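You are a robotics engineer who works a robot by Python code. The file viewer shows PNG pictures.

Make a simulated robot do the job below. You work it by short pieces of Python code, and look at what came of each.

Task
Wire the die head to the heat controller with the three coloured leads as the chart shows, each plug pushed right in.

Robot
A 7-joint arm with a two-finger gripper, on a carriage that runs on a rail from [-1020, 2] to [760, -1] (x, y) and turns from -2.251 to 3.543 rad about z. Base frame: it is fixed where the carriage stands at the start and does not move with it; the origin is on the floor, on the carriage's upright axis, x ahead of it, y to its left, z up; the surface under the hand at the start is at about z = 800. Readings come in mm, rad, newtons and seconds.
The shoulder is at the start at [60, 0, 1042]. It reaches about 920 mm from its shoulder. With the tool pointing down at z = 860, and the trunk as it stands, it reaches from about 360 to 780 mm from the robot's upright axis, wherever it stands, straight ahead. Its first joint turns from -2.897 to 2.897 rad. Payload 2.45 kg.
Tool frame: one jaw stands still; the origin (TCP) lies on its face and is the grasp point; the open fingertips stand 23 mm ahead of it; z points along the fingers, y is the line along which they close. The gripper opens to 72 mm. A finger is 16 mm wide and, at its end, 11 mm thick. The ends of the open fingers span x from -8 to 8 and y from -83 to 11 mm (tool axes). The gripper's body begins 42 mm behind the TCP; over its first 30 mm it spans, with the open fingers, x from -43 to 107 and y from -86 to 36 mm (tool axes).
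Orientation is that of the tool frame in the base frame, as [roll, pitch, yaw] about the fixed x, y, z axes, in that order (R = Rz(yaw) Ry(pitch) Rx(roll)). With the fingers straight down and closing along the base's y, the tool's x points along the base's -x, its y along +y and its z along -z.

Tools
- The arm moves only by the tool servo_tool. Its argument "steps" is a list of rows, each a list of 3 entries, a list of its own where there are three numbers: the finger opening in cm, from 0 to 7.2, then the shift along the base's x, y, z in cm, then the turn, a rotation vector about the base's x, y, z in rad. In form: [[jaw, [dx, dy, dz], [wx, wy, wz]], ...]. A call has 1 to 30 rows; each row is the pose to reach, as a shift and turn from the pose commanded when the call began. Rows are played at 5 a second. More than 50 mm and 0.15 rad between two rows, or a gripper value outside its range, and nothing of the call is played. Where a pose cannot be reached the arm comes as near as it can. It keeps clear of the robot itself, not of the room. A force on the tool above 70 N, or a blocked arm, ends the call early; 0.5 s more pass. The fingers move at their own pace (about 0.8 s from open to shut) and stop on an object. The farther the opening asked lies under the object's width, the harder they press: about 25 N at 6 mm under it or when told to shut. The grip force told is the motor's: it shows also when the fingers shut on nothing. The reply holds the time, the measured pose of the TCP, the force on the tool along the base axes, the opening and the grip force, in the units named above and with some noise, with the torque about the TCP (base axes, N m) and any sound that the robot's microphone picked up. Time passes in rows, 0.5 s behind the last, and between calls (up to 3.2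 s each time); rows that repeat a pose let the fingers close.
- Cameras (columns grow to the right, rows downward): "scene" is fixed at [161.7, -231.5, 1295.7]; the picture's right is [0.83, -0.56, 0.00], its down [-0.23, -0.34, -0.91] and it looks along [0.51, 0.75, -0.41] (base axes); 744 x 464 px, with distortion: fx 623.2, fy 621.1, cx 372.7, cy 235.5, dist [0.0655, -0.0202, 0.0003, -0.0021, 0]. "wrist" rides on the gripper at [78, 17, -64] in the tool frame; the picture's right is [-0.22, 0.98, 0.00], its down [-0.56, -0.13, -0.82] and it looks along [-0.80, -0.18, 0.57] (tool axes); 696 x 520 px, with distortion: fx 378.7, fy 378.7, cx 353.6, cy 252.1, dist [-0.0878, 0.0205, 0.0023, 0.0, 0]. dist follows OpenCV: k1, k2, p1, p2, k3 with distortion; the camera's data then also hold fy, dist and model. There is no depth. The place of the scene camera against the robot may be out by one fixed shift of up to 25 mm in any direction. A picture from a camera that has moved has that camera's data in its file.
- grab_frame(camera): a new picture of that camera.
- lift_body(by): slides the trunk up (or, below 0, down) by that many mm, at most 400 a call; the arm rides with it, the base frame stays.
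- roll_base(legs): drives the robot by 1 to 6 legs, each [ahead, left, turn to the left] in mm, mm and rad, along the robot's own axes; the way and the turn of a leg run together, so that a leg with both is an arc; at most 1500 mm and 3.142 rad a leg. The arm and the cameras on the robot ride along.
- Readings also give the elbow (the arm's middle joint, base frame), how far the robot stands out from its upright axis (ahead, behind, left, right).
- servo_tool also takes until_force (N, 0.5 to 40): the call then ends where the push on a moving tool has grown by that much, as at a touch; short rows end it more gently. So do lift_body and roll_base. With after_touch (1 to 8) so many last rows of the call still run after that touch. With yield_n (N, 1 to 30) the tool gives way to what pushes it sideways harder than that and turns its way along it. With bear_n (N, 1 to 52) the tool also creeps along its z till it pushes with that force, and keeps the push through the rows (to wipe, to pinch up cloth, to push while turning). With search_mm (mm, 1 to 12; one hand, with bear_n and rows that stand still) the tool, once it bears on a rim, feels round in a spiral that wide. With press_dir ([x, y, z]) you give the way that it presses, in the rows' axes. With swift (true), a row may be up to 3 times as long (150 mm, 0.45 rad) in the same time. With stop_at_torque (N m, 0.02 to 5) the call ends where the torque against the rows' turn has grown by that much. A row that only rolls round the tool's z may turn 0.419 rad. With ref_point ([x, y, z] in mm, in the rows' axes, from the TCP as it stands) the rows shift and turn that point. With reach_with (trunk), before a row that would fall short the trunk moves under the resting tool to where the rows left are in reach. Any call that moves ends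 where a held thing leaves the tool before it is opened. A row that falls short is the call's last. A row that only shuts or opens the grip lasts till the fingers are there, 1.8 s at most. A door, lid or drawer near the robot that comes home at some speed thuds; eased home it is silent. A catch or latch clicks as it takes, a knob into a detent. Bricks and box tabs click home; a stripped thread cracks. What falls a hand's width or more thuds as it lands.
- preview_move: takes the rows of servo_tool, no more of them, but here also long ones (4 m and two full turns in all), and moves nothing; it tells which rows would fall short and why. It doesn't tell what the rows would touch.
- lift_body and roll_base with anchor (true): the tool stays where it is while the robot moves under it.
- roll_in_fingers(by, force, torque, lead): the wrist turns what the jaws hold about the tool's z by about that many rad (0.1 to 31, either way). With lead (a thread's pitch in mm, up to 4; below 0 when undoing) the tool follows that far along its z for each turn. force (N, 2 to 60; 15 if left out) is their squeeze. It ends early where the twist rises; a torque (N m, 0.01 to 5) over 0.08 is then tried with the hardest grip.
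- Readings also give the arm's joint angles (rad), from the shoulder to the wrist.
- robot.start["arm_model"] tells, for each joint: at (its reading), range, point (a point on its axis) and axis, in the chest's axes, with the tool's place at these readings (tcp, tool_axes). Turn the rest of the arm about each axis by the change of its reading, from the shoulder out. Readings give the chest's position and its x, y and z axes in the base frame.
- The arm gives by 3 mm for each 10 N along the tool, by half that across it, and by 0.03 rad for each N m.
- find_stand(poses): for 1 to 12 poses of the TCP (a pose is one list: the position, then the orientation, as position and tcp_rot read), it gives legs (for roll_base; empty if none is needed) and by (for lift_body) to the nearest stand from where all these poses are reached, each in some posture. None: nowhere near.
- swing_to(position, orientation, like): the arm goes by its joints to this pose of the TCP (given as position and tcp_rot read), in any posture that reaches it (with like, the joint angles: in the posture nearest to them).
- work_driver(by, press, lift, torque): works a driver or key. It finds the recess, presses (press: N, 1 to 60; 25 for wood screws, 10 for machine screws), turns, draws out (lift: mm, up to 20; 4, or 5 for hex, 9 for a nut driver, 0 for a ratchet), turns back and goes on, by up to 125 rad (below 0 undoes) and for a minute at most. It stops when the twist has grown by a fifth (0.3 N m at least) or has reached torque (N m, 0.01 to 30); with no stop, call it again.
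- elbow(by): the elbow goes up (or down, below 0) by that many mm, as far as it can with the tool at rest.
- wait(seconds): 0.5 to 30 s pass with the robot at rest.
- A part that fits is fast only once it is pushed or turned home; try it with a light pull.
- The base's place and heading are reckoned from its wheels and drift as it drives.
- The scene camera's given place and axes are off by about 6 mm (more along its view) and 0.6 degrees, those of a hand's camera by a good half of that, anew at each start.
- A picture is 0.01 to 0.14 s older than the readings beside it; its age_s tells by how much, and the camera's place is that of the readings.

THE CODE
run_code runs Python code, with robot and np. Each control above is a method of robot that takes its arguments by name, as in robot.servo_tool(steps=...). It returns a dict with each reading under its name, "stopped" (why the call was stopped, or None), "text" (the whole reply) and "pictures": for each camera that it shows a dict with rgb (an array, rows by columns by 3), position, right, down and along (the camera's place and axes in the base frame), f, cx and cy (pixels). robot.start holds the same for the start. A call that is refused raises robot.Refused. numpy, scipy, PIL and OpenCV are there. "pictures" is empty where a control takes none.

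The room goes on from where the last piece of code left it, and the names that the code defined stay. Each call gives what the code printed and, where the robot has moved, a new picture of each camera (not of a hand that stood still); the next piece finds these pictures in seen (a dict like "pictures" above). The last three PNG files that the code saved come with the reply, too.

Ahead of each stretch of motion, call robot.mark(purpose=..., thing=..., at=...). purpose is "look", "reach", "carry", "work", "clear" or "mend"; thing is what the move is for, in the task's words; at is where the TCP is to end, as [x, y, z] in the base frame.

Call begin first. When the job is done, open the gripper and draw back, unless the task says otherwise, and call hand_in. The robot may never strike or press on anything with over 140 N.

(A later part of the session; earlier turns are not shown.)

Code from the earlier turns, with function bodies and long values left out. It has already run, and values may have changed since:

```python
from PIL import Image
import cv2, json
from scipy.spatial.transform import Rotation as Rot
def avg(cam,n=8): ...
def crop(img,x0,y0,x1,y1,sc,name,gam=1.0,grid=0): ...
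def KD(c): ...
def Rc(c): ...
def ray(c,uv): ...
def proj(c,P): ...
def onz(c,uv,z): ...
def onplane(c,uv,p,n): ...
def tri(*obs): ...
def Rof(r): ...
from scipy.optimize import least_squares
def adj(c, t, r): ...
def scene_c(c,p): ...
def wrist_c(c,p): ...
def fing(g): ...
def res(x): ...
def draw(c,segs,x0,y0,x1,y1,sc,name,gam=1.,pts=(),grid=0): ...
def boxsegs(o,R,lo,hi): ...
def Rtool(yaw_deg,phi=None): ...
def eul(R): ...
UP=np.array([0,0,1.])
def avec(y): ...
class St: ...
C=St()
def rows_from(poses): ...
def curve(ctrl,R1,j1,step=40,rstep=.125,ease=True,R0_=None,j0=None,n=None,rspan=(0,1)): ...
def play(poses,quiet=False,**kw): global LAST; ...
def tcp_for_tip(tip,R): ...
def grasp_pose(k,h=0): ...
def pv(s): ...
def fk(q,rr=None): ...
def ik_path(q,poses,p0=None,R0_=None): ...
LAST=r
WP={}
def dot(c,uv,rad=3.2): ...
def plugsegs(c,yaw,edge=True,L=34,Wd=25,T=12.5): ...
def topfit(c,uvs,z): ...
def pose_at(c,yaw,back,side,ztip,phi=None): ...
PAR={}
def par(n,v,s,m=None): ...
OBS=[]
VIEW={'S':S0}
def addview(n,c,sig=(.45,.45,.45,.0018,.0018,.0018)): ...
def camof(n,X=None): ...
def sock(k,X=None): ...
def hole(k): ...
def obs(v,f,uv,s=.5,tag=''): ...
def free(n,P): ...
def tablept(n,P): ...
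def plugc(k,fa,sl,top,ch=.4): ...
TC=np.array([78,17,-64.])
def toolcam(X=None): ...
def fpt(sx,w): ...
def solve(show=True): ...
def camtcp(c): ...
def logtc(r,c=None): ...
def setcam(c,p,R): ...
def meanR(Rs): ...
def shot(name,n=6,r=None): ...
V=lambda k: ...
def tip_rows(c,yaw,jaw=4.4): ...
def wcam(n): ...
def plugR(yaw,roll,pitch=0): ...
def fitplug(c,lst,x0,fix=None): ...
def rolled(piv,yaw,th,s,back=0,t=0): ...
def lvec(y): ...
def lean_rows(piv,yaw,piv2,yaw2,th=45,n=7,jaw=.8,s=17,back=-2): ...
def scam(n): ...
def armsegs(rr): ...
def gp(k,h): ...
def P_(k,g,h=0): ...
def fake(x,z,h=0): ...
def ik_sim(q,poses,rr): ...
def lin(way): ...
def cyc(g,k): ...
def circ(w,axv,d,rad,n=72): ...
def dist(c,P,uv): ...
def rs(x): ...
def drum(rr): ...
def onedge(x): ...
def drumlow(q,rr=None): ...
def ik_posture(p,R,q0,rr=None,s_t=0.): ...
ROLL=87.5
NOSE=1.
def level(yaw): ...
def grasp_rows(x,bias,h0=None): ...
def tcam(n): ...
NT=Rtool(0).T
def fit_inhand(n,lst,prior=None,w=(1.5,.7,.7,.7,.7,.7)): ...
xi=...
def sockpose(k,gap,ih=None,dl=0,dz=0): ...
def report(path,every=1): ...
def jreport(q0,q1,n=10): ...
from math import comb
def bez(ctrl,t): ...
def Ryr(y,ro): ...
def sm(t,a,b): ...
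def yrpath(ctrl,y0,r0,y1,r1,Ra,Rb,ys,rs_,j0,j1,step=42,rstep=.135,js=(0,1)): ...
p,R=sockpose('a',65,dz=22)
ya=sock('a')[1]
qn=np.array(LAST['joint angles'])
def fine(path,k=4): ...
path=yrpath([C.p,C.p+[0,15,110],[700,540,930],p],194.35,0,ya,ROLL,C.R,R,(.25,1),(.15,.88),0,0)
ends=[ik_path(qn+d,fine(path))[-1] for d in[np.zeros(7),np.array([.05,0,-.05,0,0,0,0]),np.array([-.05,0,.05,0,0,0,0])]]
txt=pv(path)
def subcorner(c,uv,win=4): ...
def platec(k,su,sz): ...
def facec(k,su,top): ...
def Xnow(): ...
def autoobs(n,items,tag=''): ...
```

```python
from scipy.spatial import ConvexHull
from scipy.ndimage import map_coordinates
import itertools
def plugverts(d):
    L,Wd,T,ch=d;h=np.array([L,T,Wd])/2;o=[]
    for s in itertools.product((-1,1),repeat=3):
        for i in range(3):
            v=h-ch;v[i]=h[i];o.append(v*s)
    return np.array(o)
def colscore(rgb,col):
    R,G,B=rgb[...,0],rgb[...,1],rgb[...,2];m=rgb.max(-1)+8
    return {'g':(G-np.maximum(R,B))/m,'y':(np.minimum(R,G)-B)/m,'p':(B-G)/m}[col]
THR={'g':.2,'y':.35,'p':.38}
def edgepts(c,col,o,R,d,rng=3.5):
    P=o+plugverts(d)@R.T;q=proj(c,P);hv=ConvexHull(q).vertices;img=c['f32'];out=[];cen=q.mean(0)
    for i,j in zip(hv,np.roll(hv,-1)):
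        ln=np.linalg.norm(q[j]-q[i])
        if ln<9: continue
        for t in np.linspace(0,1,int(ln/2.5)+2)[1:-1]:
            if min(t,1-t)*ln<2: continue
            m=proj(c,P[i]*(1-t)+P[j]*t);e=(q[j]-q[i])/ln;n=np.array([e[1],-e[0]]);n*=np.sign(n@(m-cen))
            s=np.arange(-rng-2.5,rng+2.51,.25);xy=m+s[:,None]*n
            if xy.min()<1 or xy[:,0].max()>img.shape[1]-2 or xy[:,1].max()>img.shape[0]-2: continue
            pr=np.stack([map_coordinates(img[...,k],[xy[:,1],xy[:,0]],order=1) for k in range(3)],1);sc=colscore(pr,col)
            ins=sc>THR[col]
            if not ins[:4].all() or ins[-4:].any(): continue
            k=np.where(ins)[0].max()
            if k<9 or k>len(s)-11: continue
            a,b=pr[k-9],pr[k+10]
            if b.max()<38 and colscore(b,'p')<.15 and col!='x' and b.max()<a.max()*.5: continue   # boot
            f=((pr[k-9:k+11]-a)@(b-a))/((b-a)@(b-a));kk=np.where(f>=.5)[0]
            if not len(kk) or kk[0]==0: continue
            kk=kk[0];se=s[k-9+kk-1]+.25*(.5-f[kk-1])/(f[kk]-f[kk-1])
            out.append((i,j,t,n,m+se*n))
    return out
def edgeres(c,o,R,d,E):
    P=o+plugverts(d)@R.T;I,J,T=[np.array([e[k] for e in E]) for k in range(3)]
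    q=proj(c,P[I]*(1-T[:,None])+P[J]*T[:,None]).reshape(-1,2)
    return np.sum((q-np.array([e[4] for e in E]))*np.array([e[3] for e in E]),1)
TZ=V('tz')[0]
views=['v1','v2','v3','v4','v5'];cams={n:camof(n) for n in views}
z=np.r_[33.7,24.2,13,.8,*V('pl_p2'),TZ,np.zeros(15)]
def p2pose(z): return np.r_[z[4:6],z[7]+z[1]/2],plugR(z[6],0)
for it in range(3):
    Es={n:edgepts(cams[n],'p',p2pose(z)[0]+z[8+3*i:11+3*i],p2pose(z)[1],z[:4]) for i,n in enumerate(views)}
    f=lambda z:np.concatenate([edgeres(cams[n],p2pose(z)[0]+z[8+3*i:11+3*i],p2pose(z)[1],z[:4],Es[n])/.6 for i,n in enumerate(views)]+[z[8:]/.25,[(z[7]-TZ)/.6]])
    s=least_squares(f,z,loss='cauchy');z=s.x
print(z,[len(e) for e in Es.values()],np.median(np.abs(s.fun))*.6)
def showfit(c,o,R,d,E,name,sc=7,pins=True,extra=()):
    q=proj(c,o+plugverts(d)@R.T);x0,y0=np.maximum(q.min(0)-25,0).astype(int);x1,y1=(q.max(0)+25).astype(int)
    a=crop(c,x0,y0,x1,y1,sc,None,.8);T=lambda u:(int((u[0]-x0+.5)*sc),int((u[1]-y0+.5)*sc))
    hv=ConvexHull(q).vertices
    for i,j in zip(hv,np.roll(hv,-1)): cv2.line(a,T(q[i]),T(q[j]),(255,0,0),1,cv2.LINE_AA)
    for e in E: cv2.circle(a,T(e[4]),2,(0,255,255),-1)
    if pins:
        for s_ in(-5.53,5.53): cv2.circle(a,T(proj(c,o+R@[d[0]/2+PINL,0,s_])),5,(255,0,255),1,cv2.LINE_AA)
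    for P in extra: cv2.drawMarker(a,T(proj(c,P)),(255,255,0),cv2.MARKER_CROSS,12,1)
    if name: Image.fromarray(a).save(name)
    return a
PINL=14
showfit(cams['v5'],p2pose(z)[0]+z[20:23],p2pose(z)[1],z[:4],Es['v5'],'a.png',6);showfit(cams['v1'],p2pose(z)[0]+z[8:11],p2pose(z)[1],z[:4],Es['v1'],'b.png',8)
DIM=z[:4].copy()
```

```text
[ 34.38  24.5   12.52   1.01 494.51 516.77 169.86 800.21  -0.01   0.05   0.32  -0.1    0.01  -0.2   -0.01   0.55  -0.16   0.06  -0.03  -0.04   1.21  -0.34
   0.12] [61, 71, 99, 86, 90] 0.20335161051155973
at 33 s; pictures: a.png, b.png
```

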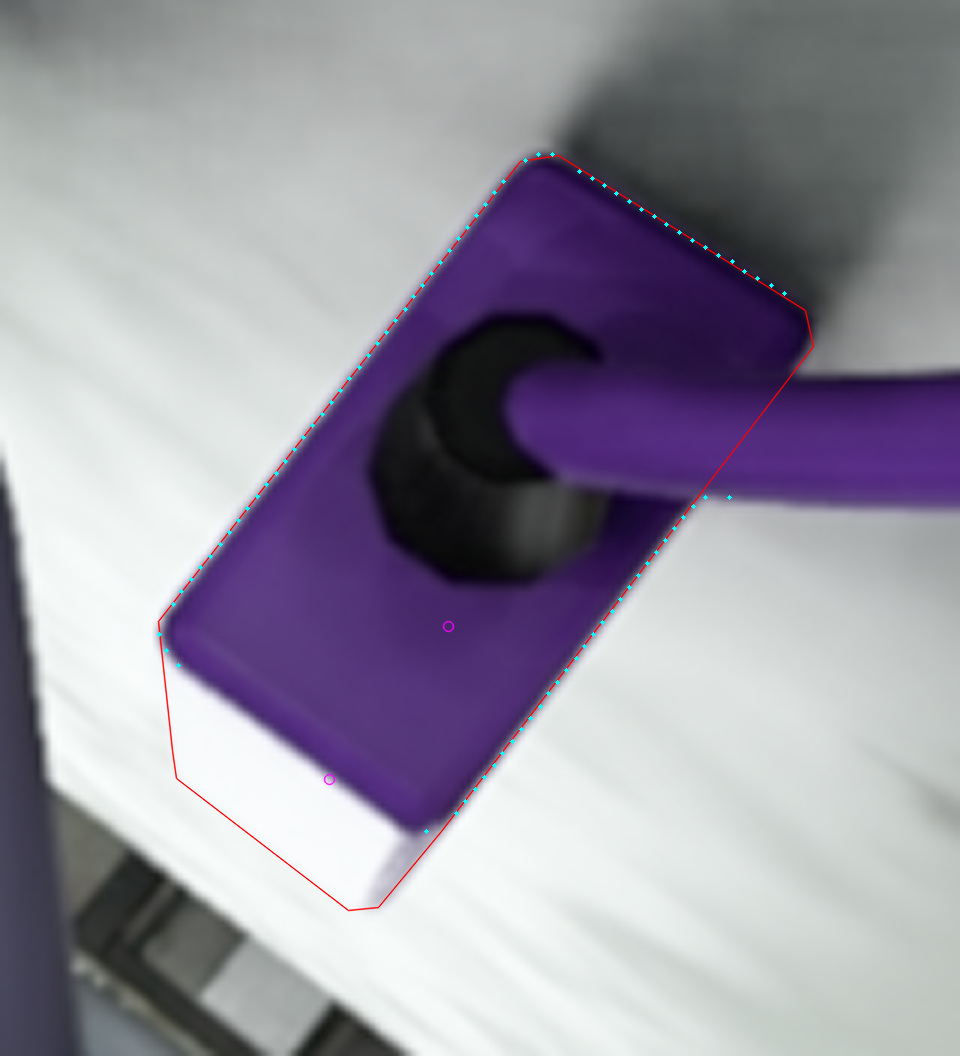

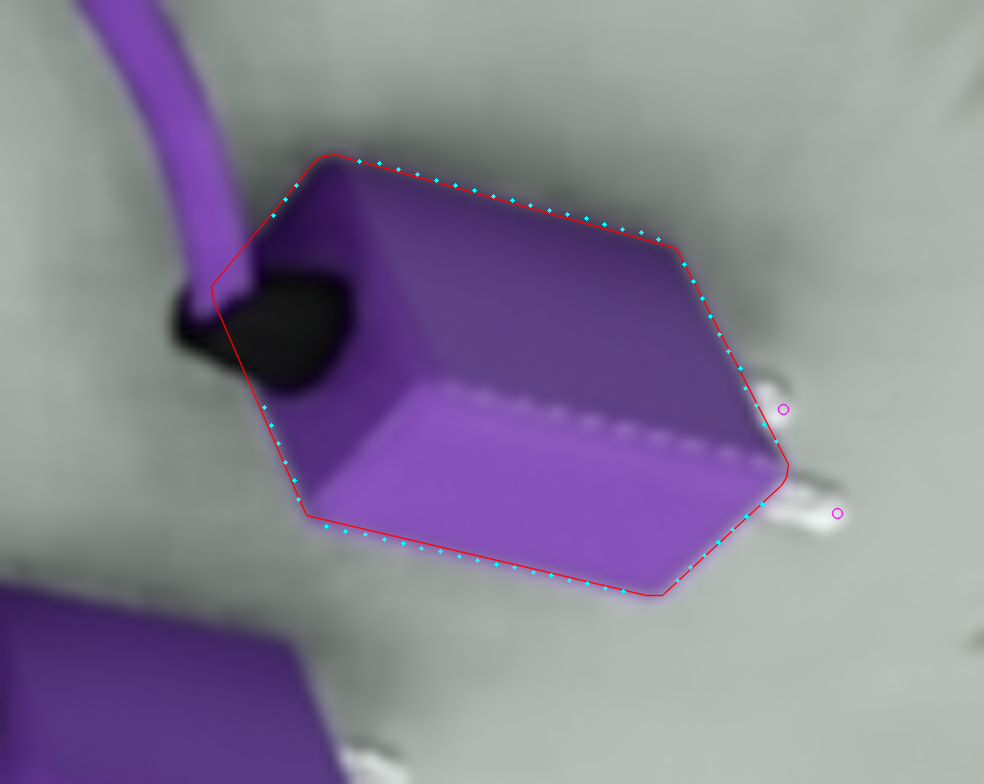

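```python
def ihpose(x): return np.array([0,0,23.])+NT@x[:3],NT@plugR(*x[3:6])
def fit_ih(n,col,x0,pr,w,d,name=None,extra=()):
    c=tcam(n);x=np.array(x0,float)
    for it in range(3):
        E=edgepts(c,col,*ihpose(x),d,rng=3.5 if it==0 else 2)
        s=least_squares(lambda x:np.r_[edgeres(c,*ihpose(x),d,E)/1.0,(x-pr)/np.array(w)],x,loss='cauchy',f_scale=.7);x=s.x
    print(n,'in hand',x,len(E),np.median(np.abs(s.fun[:-6])).round(2))
    o,R=ihpose(x);tips=[proj(c,o+R@[d[0]/2+PINL,0,s_]) for s_ in(-5.53,5.53)];print('   pin tips px',tips[0],tips[1],'mid',o+R@[d[0]/2+PINL,0,0])
    if name: showfit(c,o,R,d,E,name,extra=extra)
    return x
pr=np.array([-.3,-6.05,5.1,0,0,0])
for d in(DIM,np.array([35,25,12.7,1.]),np.array([35,25,13,1.])):
    for n in('g1h','a1'):
        x=fit_ih(n,'g',xi,pr,[3,1.5,1.5,1.5,1.5,1.5],d,n+'.png')
```

```text
g1h in hand [-1.37 -5.64  4.53 -0.27 -0.03 -1.05] 67 0.3
   pin tips px [360.5  196.26] [363.73 224.14] mid [-28.37  -5.78  33.49]
a1 in hand [-3.42 -5.06  5.8  -0.15  0.6   0.78] 58 0.19
   pin tips px [361.39 195.37] [364.51 223.89] mid [-26.73  -5.15  32.22]
g1h in hand [ 0.38 -5.92  4.07 -0.13  0.07 -0.73] 67 0.32
   pin tips px [360.69 195.92] [363.86 223.43] mid [-29.84  -5.99  35.06]
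a1 in hand [-1.73 -5.38  5.36 -0.28  0.56  1.11] 58 0.16
   pin tips px [361.05 195.12] [364.17 223.25] mid [-28.16  -5.54  33.76]
g1h in hand [ 1.13 -6.03  3.86 -0.29 -0.16 -1.14] 68 0.37
   pin tips px [360.5  196.48] [363.73 223.8 ] mid [-30.5   -6.19  35.43]
a1 in hand [-0.24 -5.78  4.87 -0.7   0.48  0.2 ] 59 0.19
   pin tips px [360.15 196.28] [363.19 224.03] mid [-29.45  -6.16  34.51]
at 33 s; pictures: g1h.png, a1.png
```

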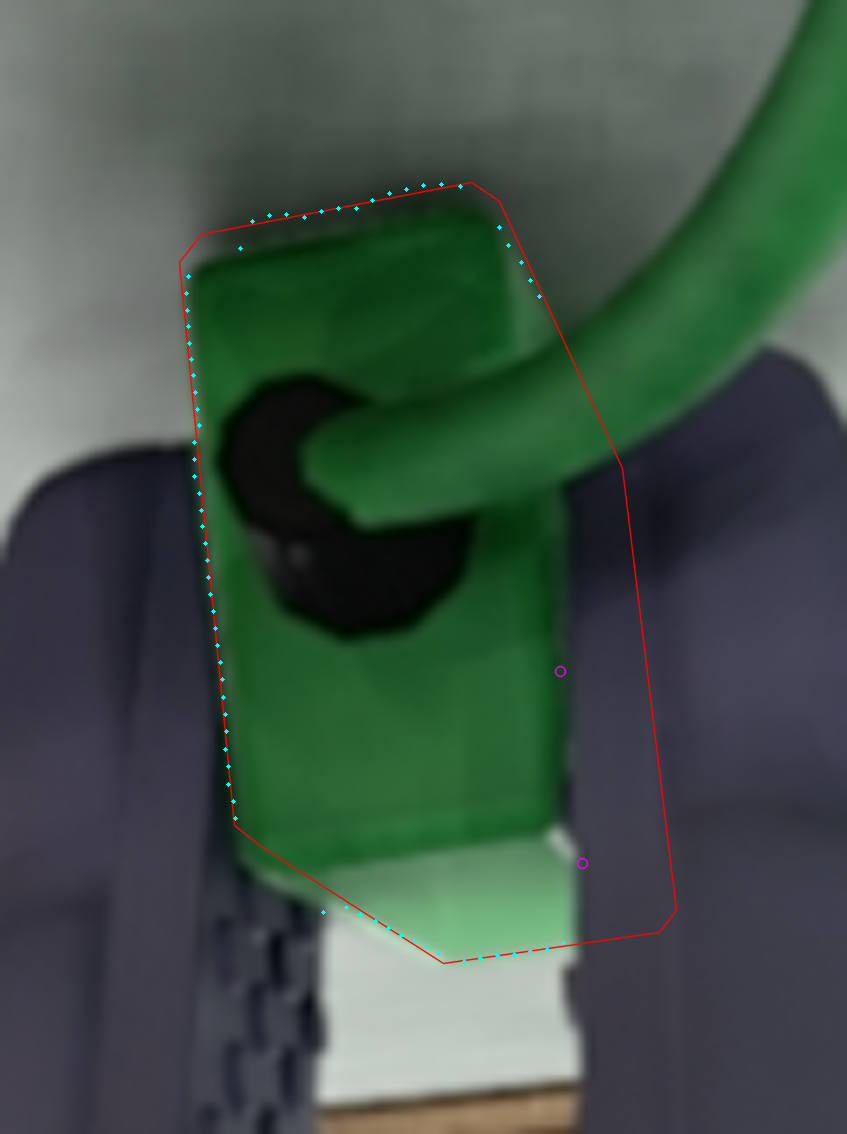

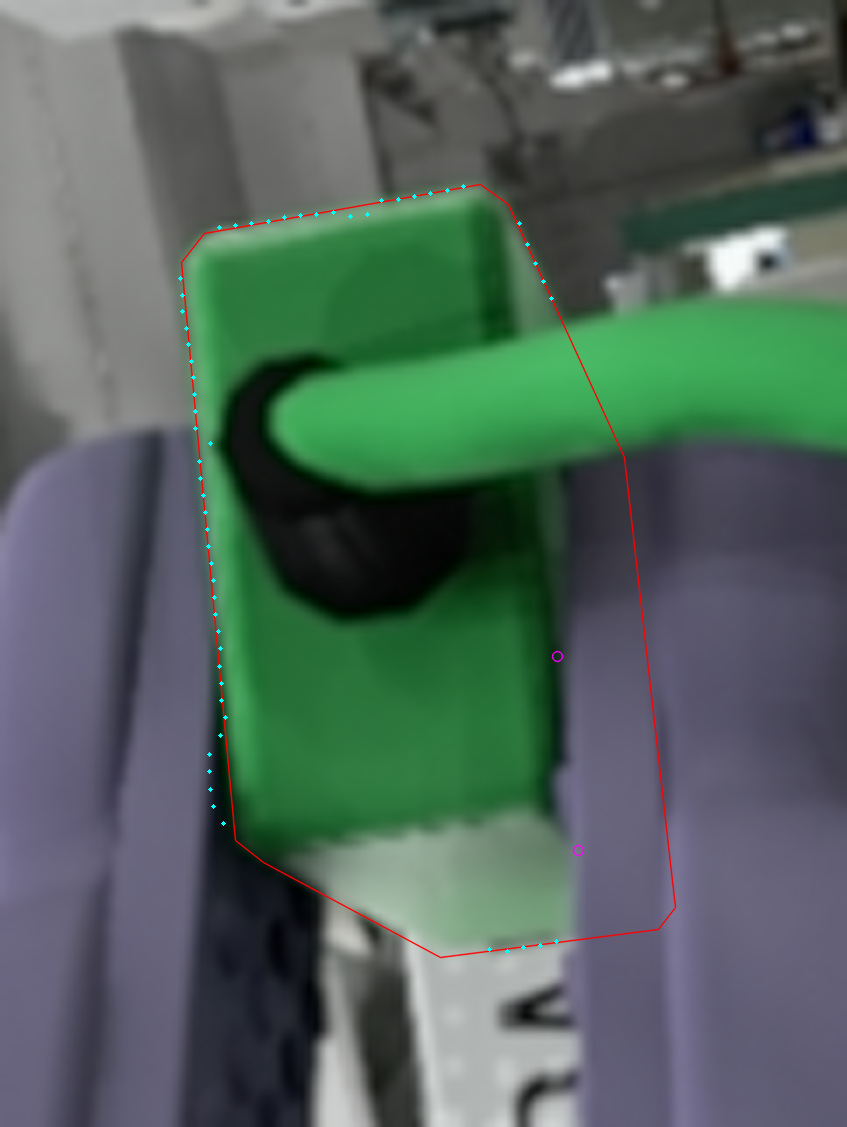

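```python
DIM=np.array([35,25,12.9,1.])
def fit_ih(n,col,x0,pr,w,d=None,name=None,extra=(),inner=()):
    d=DIM if d is None else d;c=tcam(n);x=np.array(x0,float)
    def inres(x):
        o,R=ihpose(x);q=proj(c,[o+R@[-d[0]/2+d[3],s_,d[1]/2] for s_ in(-5,5)]);e=(q[1]-q[0])/np.linalg.norm(q[1]-q[0])
        return [float(e[0]*(u[1]-q[0][1])-e[1]*(u[0]-q[0][0]))*3 for u in inner]
    for it in range(3):
        E=edgepts(c,col,*ihpose(x),d,rng=3.5 if it==0 else 2)
        s=least_squares(lambda x:np.r_[edgeres(c,*ihpose(x),d,E)/1.0,inres(x),(x-pr)/np.array(w)],x,loss='soft_l1',f_scale=.7);x=s.x
    print(n,'in hand',x,len(E),np.median(np.abs(s.fun[:-6])).round(2),np.array(inres(x))/3)
    o,R=ihpose(x);tips=[proj(c,o+R@[d[0]/2+PINL,0,s_]) for s_ in(-5.53,5.53)];print('   pin tips px',tips[0],tips[1],'mid',o+R@[d[0]/2+PINL,0,0])
    if name: showfit(c,o,R,d,E,name,extra=extra)
    return x
WI=[1,.5,1,.3,.3,3]
x=fit_ih('g1h','g',x,pr,WI,inner=[(320,226),(355,220.5)])
xi=fit_ih('a1','g',x,pr,WI,inner=[(320,224.3),(355,218)])
IH=ihpose(xi);PAR['dim'][0]=PAR['dim'][0]  # corner-point size stays in the big fit
def sockpose(k,gap,ih=None,dl=0,dz=0):
    o,Rp=ih or IH;c,y=sock(k)
    Rw=Rot.from_rotvec(lvec(y)*np.radians(NOSE)).as_matrix()@Rot.from_rotvec(-avec(y)*np.radians(ROLL)).as_matrix()@plugR(y,0)
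    R=Rw@Rp.T
    mid=c-avec(y)*(gap-12)+lvec(y)*dl+UP*dz
    return mid-R@(o+Rp[:,0]*(DIM[0]/2+12)),R
autoobs('a1',[('f','a',-1,1,(348.3,292.7)),('f','a',-1,0,(474.5,276.5))])
autoobs('v1',[('f','t',-1,1,(273,248.3)),('f','t',-1,0,(275,163)),('f','t',1,0,(202,179.5)),('f','t',1,1,(196.8,262))])
solve(False);print(V('die'),V('face'),V('tz'))
def bias_of(n): 
    w=WP[n];return w['tcp']-w['cmd'][0],Rot.from_matrix(w['R']@w['cmd'][1].T).as_matrix()
def unbias(pose,b): return pose[0]-b[0],b[1].T@pose[1]
b=bias_of('a1');p,R=unbias(sockpose('a',19),b)
path=curve([C.p,sockpose('a',40,dz=2)[0],p],R,0,step=14);report(path)
robot.mark(purpose="carry",thing="green lead's first plug to the adaptor socket",at=[float(t) for t in p])
r=play(path,until_force=6);shot('a2');crop(WP['a2'],200,60,520,360,4,'a.png',.8,grid=10);print(drumlow(np.array(r['joint angles'])))
```

```text
g1h in hand [-1.78 -5.21  4.82 -0.   -0.04  1.21] 71 0.33 [0.33 0.01]
   pin tips px [361.53 193.47] [364.96 221.56] mid [-27.81  -5.21  34.26]
a1 in hand [ 0.57 -5.87  4.63  0.03  0.37 -0.66] 57 0.3 [ 0.13 -1.2 ]
   pin tips px [361.35 197.24] [364.38 224.78] mid [-30.27  -5.85  34.71]
a1 ('f', 'a', -1, 1) pred [348.44 288.99] meas [348.3 292.7]
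a1 ('f', 'a', -1, 0) pred [468.75 270.55] meas [474.5 276.5]
v1 ('f', 't', -1, 1) pred [270.57 246.79] meas [273.  248.3]
v1 ('f', 't', -1, 0) pred [272.98 166.11] meas [275 163]
v1 ('f', 't', 1, 0) pred [202.28 181.73] meas [202.  179.5]
v1 ('f', 't', 1, 1) pred [193.72 259.3 ] meas [196.8 262. ]
S rms 0.37 
v1 rms 0.7 [("('p', 't')", (np.float64(0.8), np.float64(-1.1))), ("('f', 't')", (np.float64(-5.1), np.float64(-1.1)))]
v2 rms 0.29 
W0 rms 0.39 
T rms 0.32 
v3 rms 0.02 
v4 rms 0.26 
v5 rms 0.22 
a1 rms 1.03 [("('f', 'a')", (np.float64(-0.3), np.float64(-3.3)))]
[799.12 630.93 854.76  17.21  79.88] [ 60.19 -19.32  44.89] [800.88]
tip [902. 587. 866.] low [916. 451. 831.] wrist [764. 436. 873.] drum 827 s 0.15 elbow [ 779.  286. 1163.] [-0.88  0.76  0.28  2.08  0.94 -1.59 -1.4 ]
tip [899. 596. 859.] low [913. 460. 824.] wrist [760. 446. 867.] drum 820 s 0.14 elbow [ 777.  294. 1155.] [-0.9   0.78  0.28  2.05  0.96 -1.59 -1.41]
tip [895. 606. 854.] low [908. 469. 819.] wrist [756. 456. 861.] drum 816 s 0.13 elbow [ 775.  301. 1148.] [-0.91  0.81  0.28  2.01  0.98 -1.58 -1.44]
tip [892. 615. 850.] low [905. 478. 817.] wrist [752. 466. 859.] drum 813 s 0.11 elbow [ 773.  307. 1143.] [-0.93  0.82  0.28  1.98  0.99 -1.57 -1.46]
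tip [890. 621. 849.] low [902. 484. 816.] wrist [749. 473. 858.] drum 813 s 0.10 elbow [ 771.  310. 1140.] [-0.93  0.83  0.28  1.96  1.   -1.56 -1.48]
clock: 35.0
position: [875.2, 604.1, 850.0]
tcp_rot: [-1.61, 0.003, -0.755]
wrist_force: [-0.7, 0.6, -0.7]
torque: [-0.01, 0.0, -0.02]
width: 12.1
grasp_force: 15.9
joint angles: [-0.937, 0.829, 0.274, 1.963, 0.991, -1.562, -1.464]
elbow: [771.8, 308.6, 1140.0]
joints allow a turn about the tool's z of: [5.934, -2.269]
trunk travel left (down, up): [-375.0, 215.0]
robot x, y, heading: [586.5, -1.9, 0.208]
stands out: [430.0, 1802.0, 554.0, 218.0]
chest position: [586.1, -1.4, 893.7]
chest axes: [[0.9793, 0.2027, -0.0001], [-0.2027, 0.9793, -0.0001], [0.0001, 0.0001, 1.0]]
stops so far: 1
meas-cmd [ 0.71  0.07 -0.36] [ 0.2  -0.12  0.37]
a2 cam [874.37 604.08 848.78] read [875.2, 604.1, 850.0] fk [875.68 603.62 850.9 ] | mean-cmd [ 0.6  -0.1  -0.47] rot [ 0.17 -0.15  0.41]
(np.float64(812.478414274771), np.float64(0.10710475558805602))
at 35 s; pictures: scene, wrist, a.png
```

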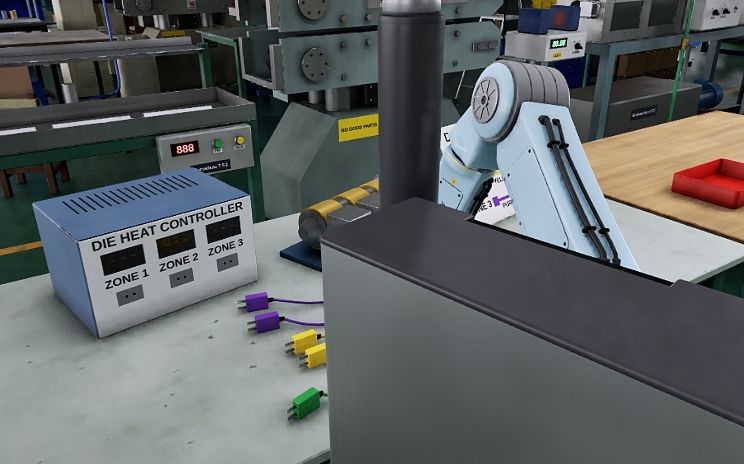

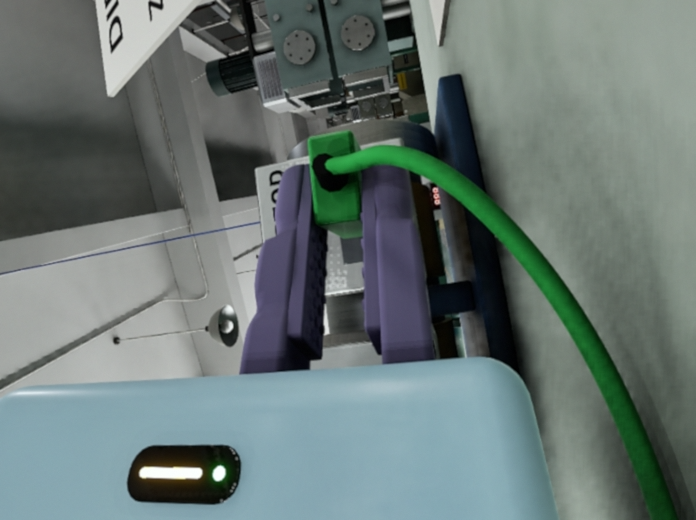

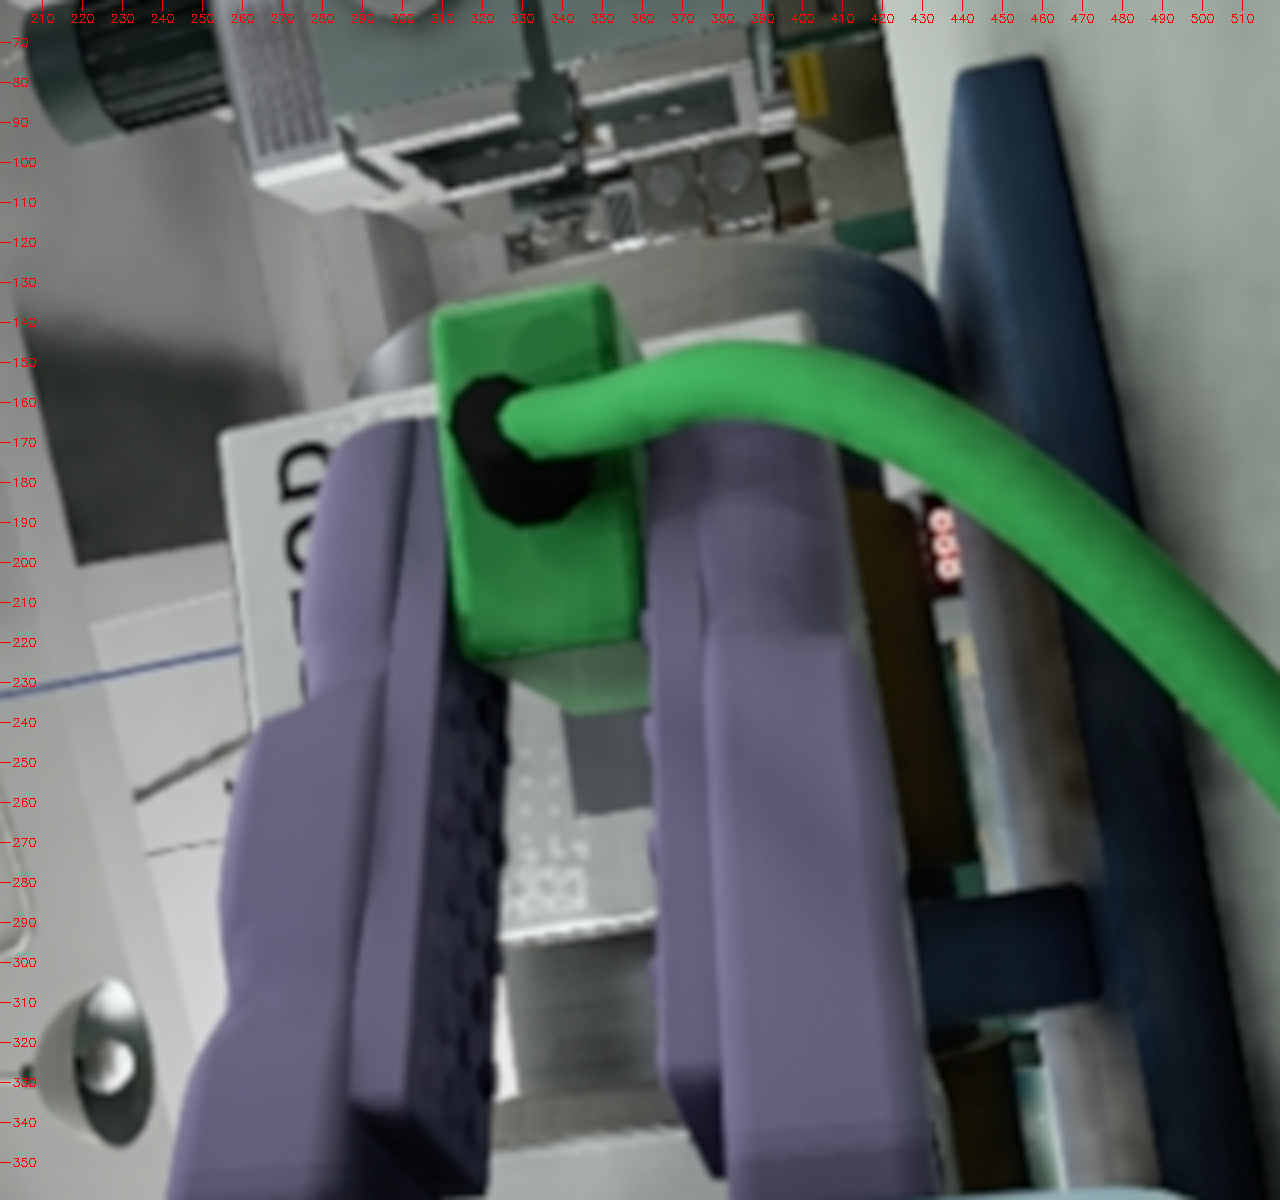

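```python
OBS[:]=[o for o in OBS if not(o[4].startswith("('f'") and (np.allclose(o[2],(196.8,262)) or np.allclose(o[2],(474.5,276.5))))]
addview('a2',WP['a2'])
autoobs('a2',[('p','a',-1,1,(343.7,263.7)),('f','a',1,1,(254,168)),('f','a',1,0,(401,137.5))])
solve(False);print(V('die'),V('face'),V('v_a2'),V('v_a1'))
crop(WP['a2'],296,120,376,275,8,'a.png',.9,grid=5)
def prof(c,p0,p1,n=41):
    xy=np.linspace(p0,p1,n);return xy,np.stack([map_coordinates(c['f32'][...,k],[xy[:,1],xy[:,0]],order=3) for k in range(3)],1)
def gedge(c,p0,p1,show=False):
    xy,pr_=prof(c,p0,p1,int(np.linalg.norm(np.subtract(p1,p0))*8)+1);g=np.linalg.norm(np.gradient(pr_,axis=0),axis=1);g=np.convolve(g,np.ones(7)/7,'same');k=g.argmax()
    lo,hi=max(k-10,0),min(k+11,len(g));w=np.clip(g[lo:hi]-.5*g[k],0,None);return (xy[lo:hi]*w[:,None]).sum(0)/w.sum()
for n in('g1h','a1','a2'):
    c=WP[n];print(n,'front',gedge(c,(350,234),(350,242)),gedge(c,(357,233),(357,241)),'rear+',gedge(c,(330,219),(330,227)),gedge(c,(350,216),(350,224)),'rear-',gedge(c,(318,130),(318,140)),gedge(c,(342,126),(342,136)),'left',gedge(c,(303,150),(311,150)),gedge(c,(307,205),(315,205)))
```

```text
a2 ('p', 'a', -1, 1) pred [342.68 264.63] meas [343.48 263.15]
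a2 ('f', 'a', 1, 1) pred [252.61 165.36] meas [254 168]
a2 ('f', 'a', 1, 0) pred [399.17 134.11] meas [401.  137.5]
S rms 0.36 
v1 rms 0.4 [("('p', 't')", (np.float64(0.9), np.float64(-1.1)))]
v2 rms 0.29 
W0 rms 0.39 
T rms 0.27 
v3 rms 0.02 
v4 rms 0.25 
v5 rms 0.21 
a1 rms 0.74 
a2 rms 0.75 
[799.   632.07 854.62  17.37  80.02] [ 58.81 -19.56  44.99] [ 0.03 -0.32 -0.02  0.   -0.   -0.  ] [0.02 0.17 0.06 0.   0.   0.  ]
g1h front [350.   237.27] [357.   236.34] rear+ [330.   224.35] [350.   221.33] rear- [318.   136.25] [342.   127.11] left [307.81 150.  ] [313.06 205.  ]
a1 front [350.  238.3] [357.   237.57] rear+ [330.   223.49] [350.   219.06] rear- [318.   134.38] [342.   130.23] left [307.62 150.  ] [312.99 205.  ]
a2 front [350.   237.61] [357.   236.65] rear+ [330.  222.5] [350.   220.81] rear- [318.   137.57] [342.   132.62] left [307.75 150.  ] [313.02 205.  ]
at 35 s; pictures: a.png
```

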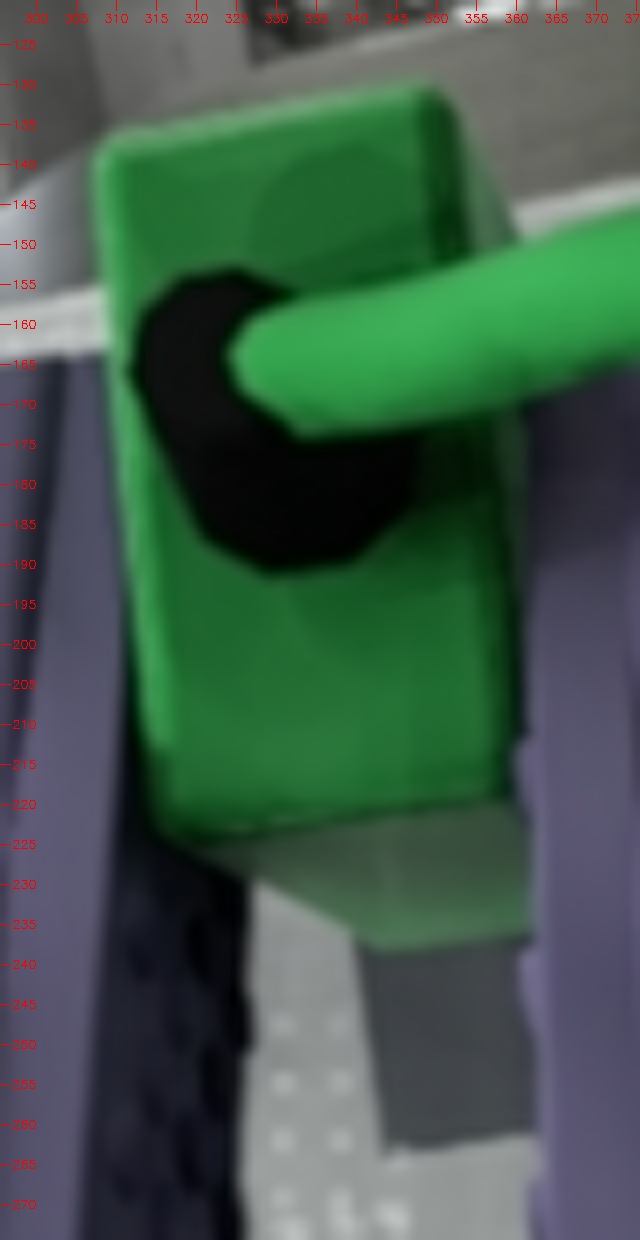

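```python
def hulldist(q,pts):
    h=ConvexHull(q);return (np.array(pts)@h.equations[:,:2].T+h.equations[:,2]).max(1)
def fit_ih2(n,sil,inner,pr=pr,w=(1,.5,1,.3,.3,2),d=None,name=None):
    d=DIM if d is None else d;c=tcam(n);PV=plugverts(d)
    def rs(x):
        o,R=ihpose(x);q=proj(c,[o+R@[-d[0]/2+d[3],s_,d[1]/2] for s_ in(-5,5)]);e=(q[1]-q[0])/np.linalg.norm(q[1]-q[0])
        return np.r_[hulldist(proj(c,o+PV@R.T),sil)/.4,[(e[0]*(u[1]-q[0][1])-e[1]*(u[0]-q[0][0]))/.5 for u in inner],(x-pr)/np.array(w)]
    s=least_squares(rs,pr+1e-3);x=s.x;o,R=ihpose(x)
    print(n,'in hand',x,'res',s.fun[:-6]*.4);print('   pin tips px',*[proj(c,o+R@[d[0]/2+PINL,0,s_]) for s_ in(-5.53,5.53)])
    if name: showfit(c,o,R,d,[(0,0,0,0,u) for u in list(sil)+list(inner)],name)
    return x
sil=[(350,237.6),(357,236.7),(318,135),(342,130.5),(307.7,150),(313,205),(328,230.3),(338,236),(355,139.5),(359,148)];inner=[(330,223.3),(350,220.3)]
for d in(np.array([34.4,24.5,12.5,1]),np.array([35,25,13,1.3]),np.array([35,25,12.7,1])):
    xi=fit_ih2('a2',sil,inner,d=d,name='a.png')
DIM=d;IH=ihpose(xi)
def truepose(n):
    d=V('v_'+n);w=WP[n];Rn=Rot.from_rotvec(d[3:]).as_matrix();R=Rn@w['R'];return np.array(w['position'])+d[:3]-R@TC,R
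def align(n,k,ih=None):
    o,Rp=ih or IH;p,R=truepose(n);c,y=sock(k);a,l=avec(y),lvec(y);out=[]
    for s_,h in((5.53,k+'a'),(-5.53,k+'b')):
        e=p+R@(o+Rp@[DIM[0]/2+PINL,0,s_])-hole(h)(Xnow());out.append([e@a,e@l,e[2]])
    ax=R@Rp[:,0];print('pin tip minus hole (along, left, up):',*np.array(out),'axis off (left, up) deg',np.degrees([ax@l,ax[2]]));return np.mean(out,0)
e=align('a2','a')
```

```text
a2 in hand [-0.79 -5.84  4.95 -0.26  0.13  0.1 ] res [-0.23 -0.18  0.08  0.1  -0.26 -0.14  0.24  0.51  0.08 -0.06  0.02 -0.07]
   pin tips px [360.21 196.07] [363.45 223.98]
a2 in hand [ 0.95 -6.18  4.45 -0.37  0.05 -0.02] res [-0.32 -0.26  0.1   0.11 -0.55 -0.4   0.44  0.58 -0.21 -0.27 -0.11 -0.18]
   pin tips px [359.95 196.32] [363.16 223.81]
a2 in hand [ 1.12 -6.18  4.42 -0.23  0.1   0.17] res [-0.27 -0.22 -0.08 -0.08 -0.26 -0.11  0.14  0.48  0.03 -0.12 -0.12 -0.2 ]
   pin tips px [360.19 196.03] [363.39 223.51]
pin tip minus hole (along, left, up): [-5.75 -0.41  0.44] [-5.91 -0.4   0.03] axis off (left, up) deg [-0.77 -0.79]
at 35 s; pictures: a.png
```

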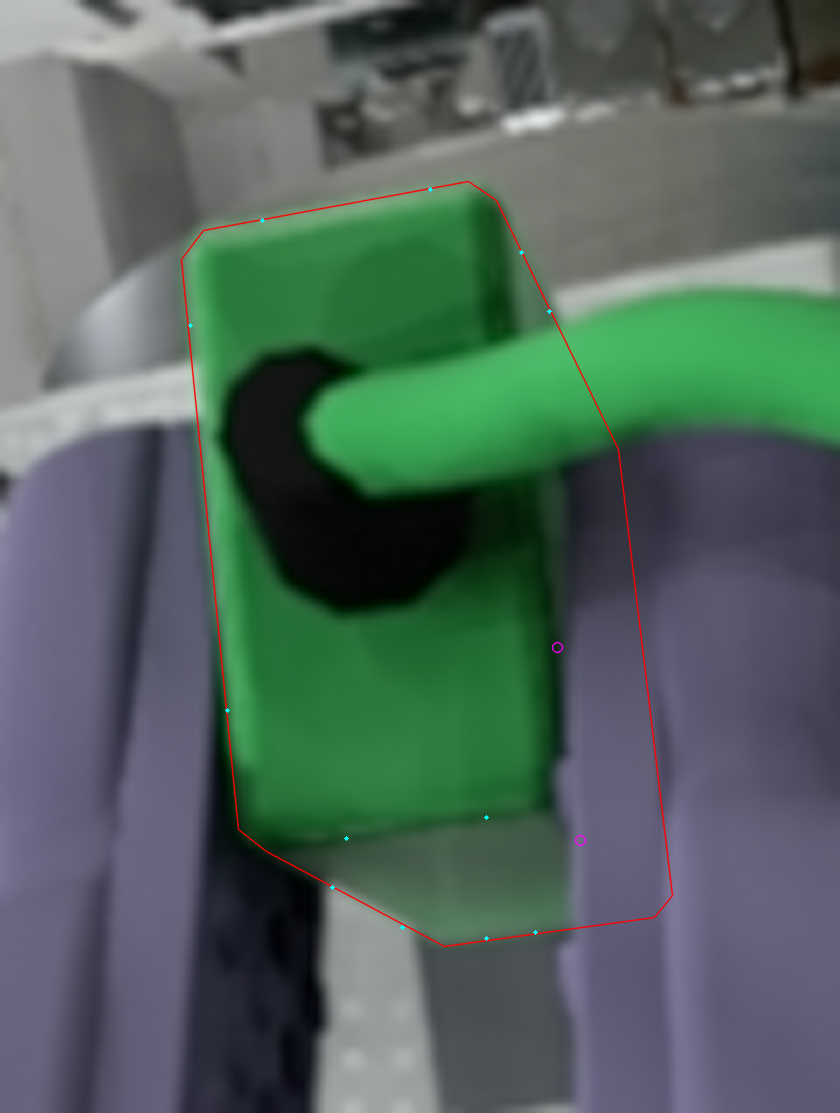

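```python
def depth(k,r=None):
    r=r or LAST;o,Rp=IH;c,y=sock(k);pf=fk(np.array(r['joint angles']),r)[0];p=(np.array(r['position'])+pf)/2
    e=p+Rof(r)@(o+Rp[:,0]*DIM[0]/2)-c;F=np.array(r['wrist_force']);a,l=avec(y),lvec(y)
    print('body face from panel (along,left,up)',np.array([e@a,e@l,e[2]]),'force (along,left,up)',np.array([F@a,F@l,F[2]]),'torque',r['torque'],'| stopped:',r['stopped'],'width',r['width'],r['grasp_force'])
    for ln in r['text'].split('\n'):
        if any(w in ln for w in('sound','click','heard','micro','touch','felt','sank','search')): print('   ',ln)
    return e@a
def push(k,dist,side=(0,0),step=2.,**kw):
    c,y=sock(k);a,l=avec(y),lvec(y);n=max(int(np.ceil(abs(dist)/step)),1);off=l*side[0]+UP*side[1]
    rows=[(C.p+off*min(1,(i+1)/min(n,1.5))+a*dist*(i+1)/n,C.R,C.j) for i in range(n)]
    r=play(rows,quiet=True,**kw);depth(k,r);return r
robot.mark(purpose="work",thing="green plug into the adaptor socket",at=[float(t) for t in C.p+avec(ya)*20])
r=push('a',22,(.3,-.15),until_force=8);print(r['text']);shot('a3');crop(WP['a3'],230,110,450,330,5,'a.png',.8,grid=10)
```

```text
body face from panel (along,left,up) [-8.53  0.83  0.77] force (along,left,up) [ 2.64 -0.93  0.1 ] torque [-0.05, -0.07, -0.02] | stopped: stopped in row 9: the force on the tool changed by as much as was asked; the commanded pose now lies on the row's line, as far along as the tool got width 12.1 16.1
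clock: 37.2
position: [869.9, 614.4, 850.3]
tcp_rot: [-1.612, 0.001, -0.767]
wrist_force: [0.1, 2.8, 0.1]
torque: [-0.05, -0.07, -0.02]
width: 12.1
grasp_force: 16.1
joint angles: [-0.958, 0.841, 0.272, 1.927, 1.014, -1.546, -1.494]
elbow: [766.1, 315.7, 1137.1]
joints allow a turn about the tool's z of: [5.934, -2.269]
trunk travel left (down, up): [-376.0, 214.0]
robot x, y, heading: [586.4, -1.9, 0.208]
stands out: [428.0, 1802.0, 565.0, 219.0]
chest position: [586.0, -1.4, 893.7]
chest axes: [[0.9792, 0.2029, 0.0], [-0.2029, 0.9792, -0.0001], [0.0, 0.0001, 1.0]]
stops so far: 1
stopped in row 9: the force on the tool changed by as much as was asked; the commanded pose now lies on the row's line, as far along as the tool got
a3 cam [872.57 613.44 849.32] read [869.9, 614.4, 850.3] fk [870.79 613.91 850.29] | mean-cmd [ 1.19 -0.48 -0.33] rot [-0.02 -0.08  0.09]
at 37 s; pictures: scene, wrist, a.png
```

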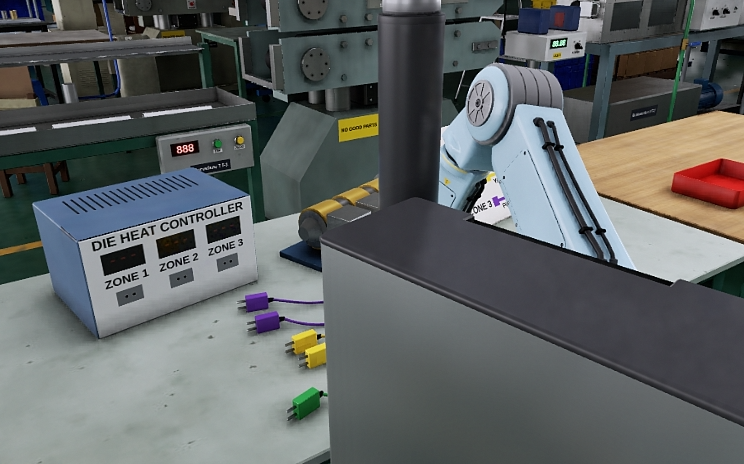

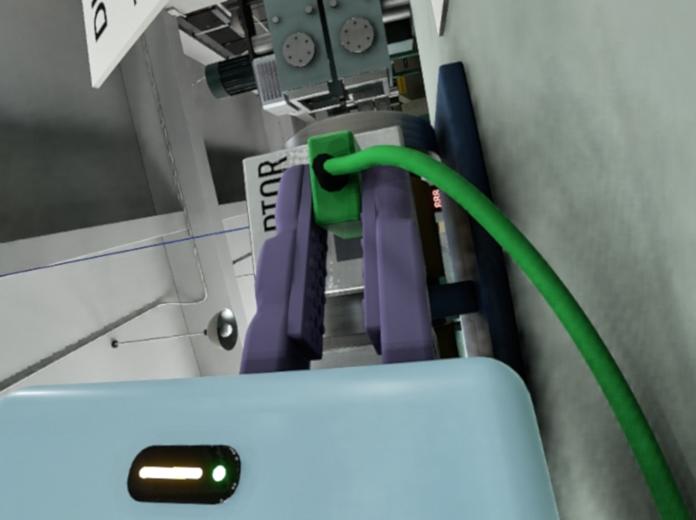

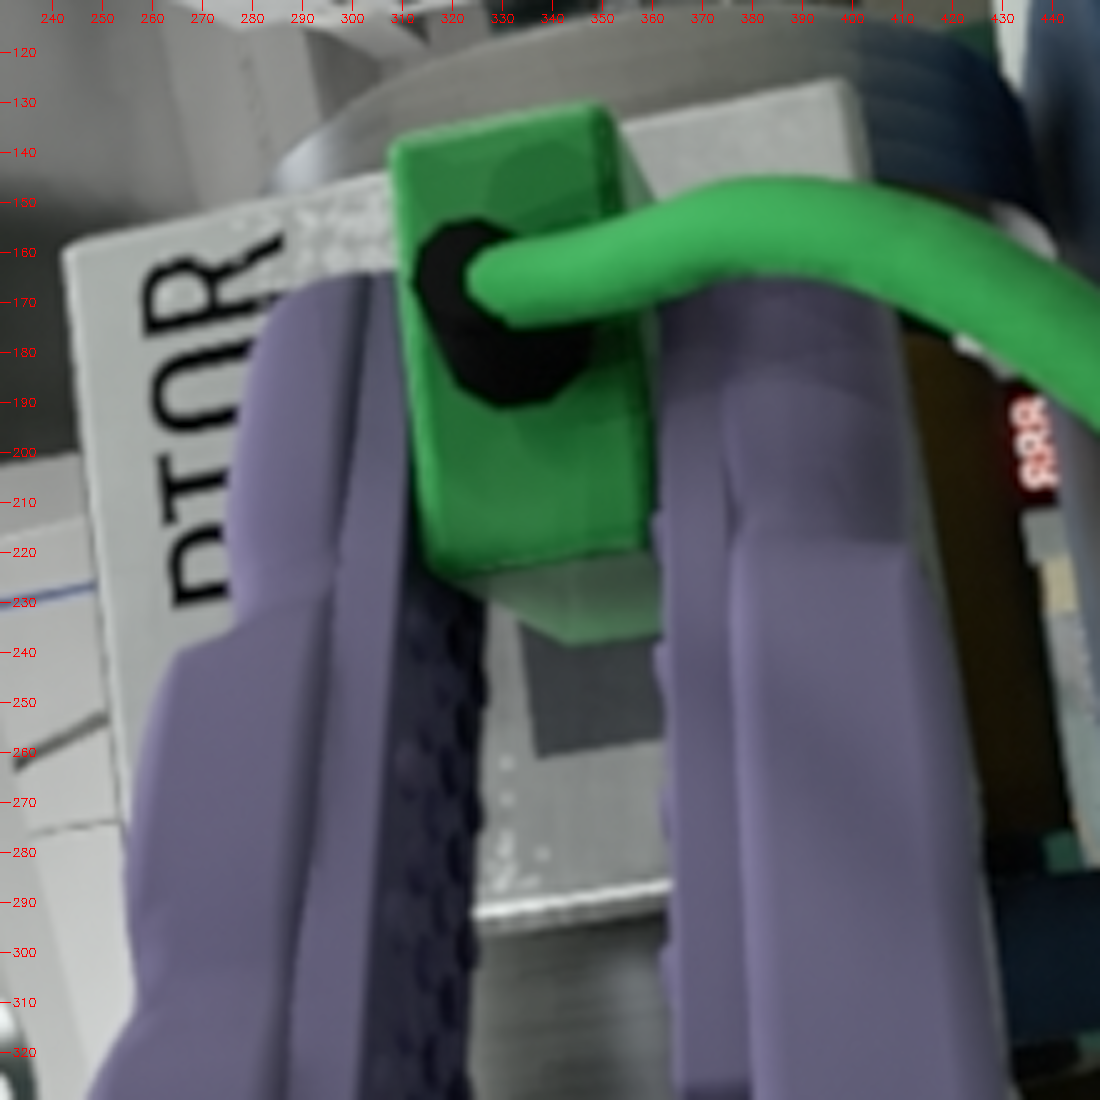

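```python
def press(k,N,n=8,**kw):
    c,y=sock(k);r=play([(C.p,C.R,C.j)]*n,quiet=True,bear_n=N,press_dir=[float(t) for t in avec(y)],**kw);depth(k,r);return r
r=press('a',18);print(r['text']);shot('a4');crop(WP['a4'],230,110,450,330,5,'a.png',.8,grid=10)
```

```text
body face from panel (along,left,up) [0.02 0.14 0.83] force (along,left,up) [-10.62   1.54   0.1 ] torque [0.13, -0.13, -0.07] | stopped: None width 12.1 15.8
    heard: snap
clock: 39.2
position: [868.0, 622.9, 849.2]
tcp_rot: [-1.605, 0.002, -0.768]
wrist_force: [1.7, -10.6, 0.1]
mean force: [1.67, -10.92, 0.55]
torque: [0.13, -0.13, -0.07]
width: 12.1
grasp_force: 15.8
joint angles: [-0.97, 0.853, 0.271, 1.895, 1.023, -1.538, -1.511]
elbow: [761.5, 322.8, 1134.3]
joints allow a turn about the tool's z of: [5.934, -2.094]
trunk travel left (down, up): [-376.0, 214.0]
robot x, y, heading: [586.5, -1.9, 0.208]
stands out: [427.0, 1802.0, 574.0, 219.0]
chest position: [586.1, -2.0, 893.7]
chest axes: [[0.9792, 0.2027, 0.0001], [-0.2027, 0.9792, 0.0007], [0.0001, -0.0007, 1.0]]
heard: snap
stops so far: 1
a4 cam [869.1  622.92 849.66] read [868.0, 622.9, 849.2] fk [868.88 622.22 851.08] | mean-cmd [ 0.66 -0.22  0.78] rot [-0.08 -0.04  0.04]
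at 39 s; pictures: scene, wrist, a.png
```

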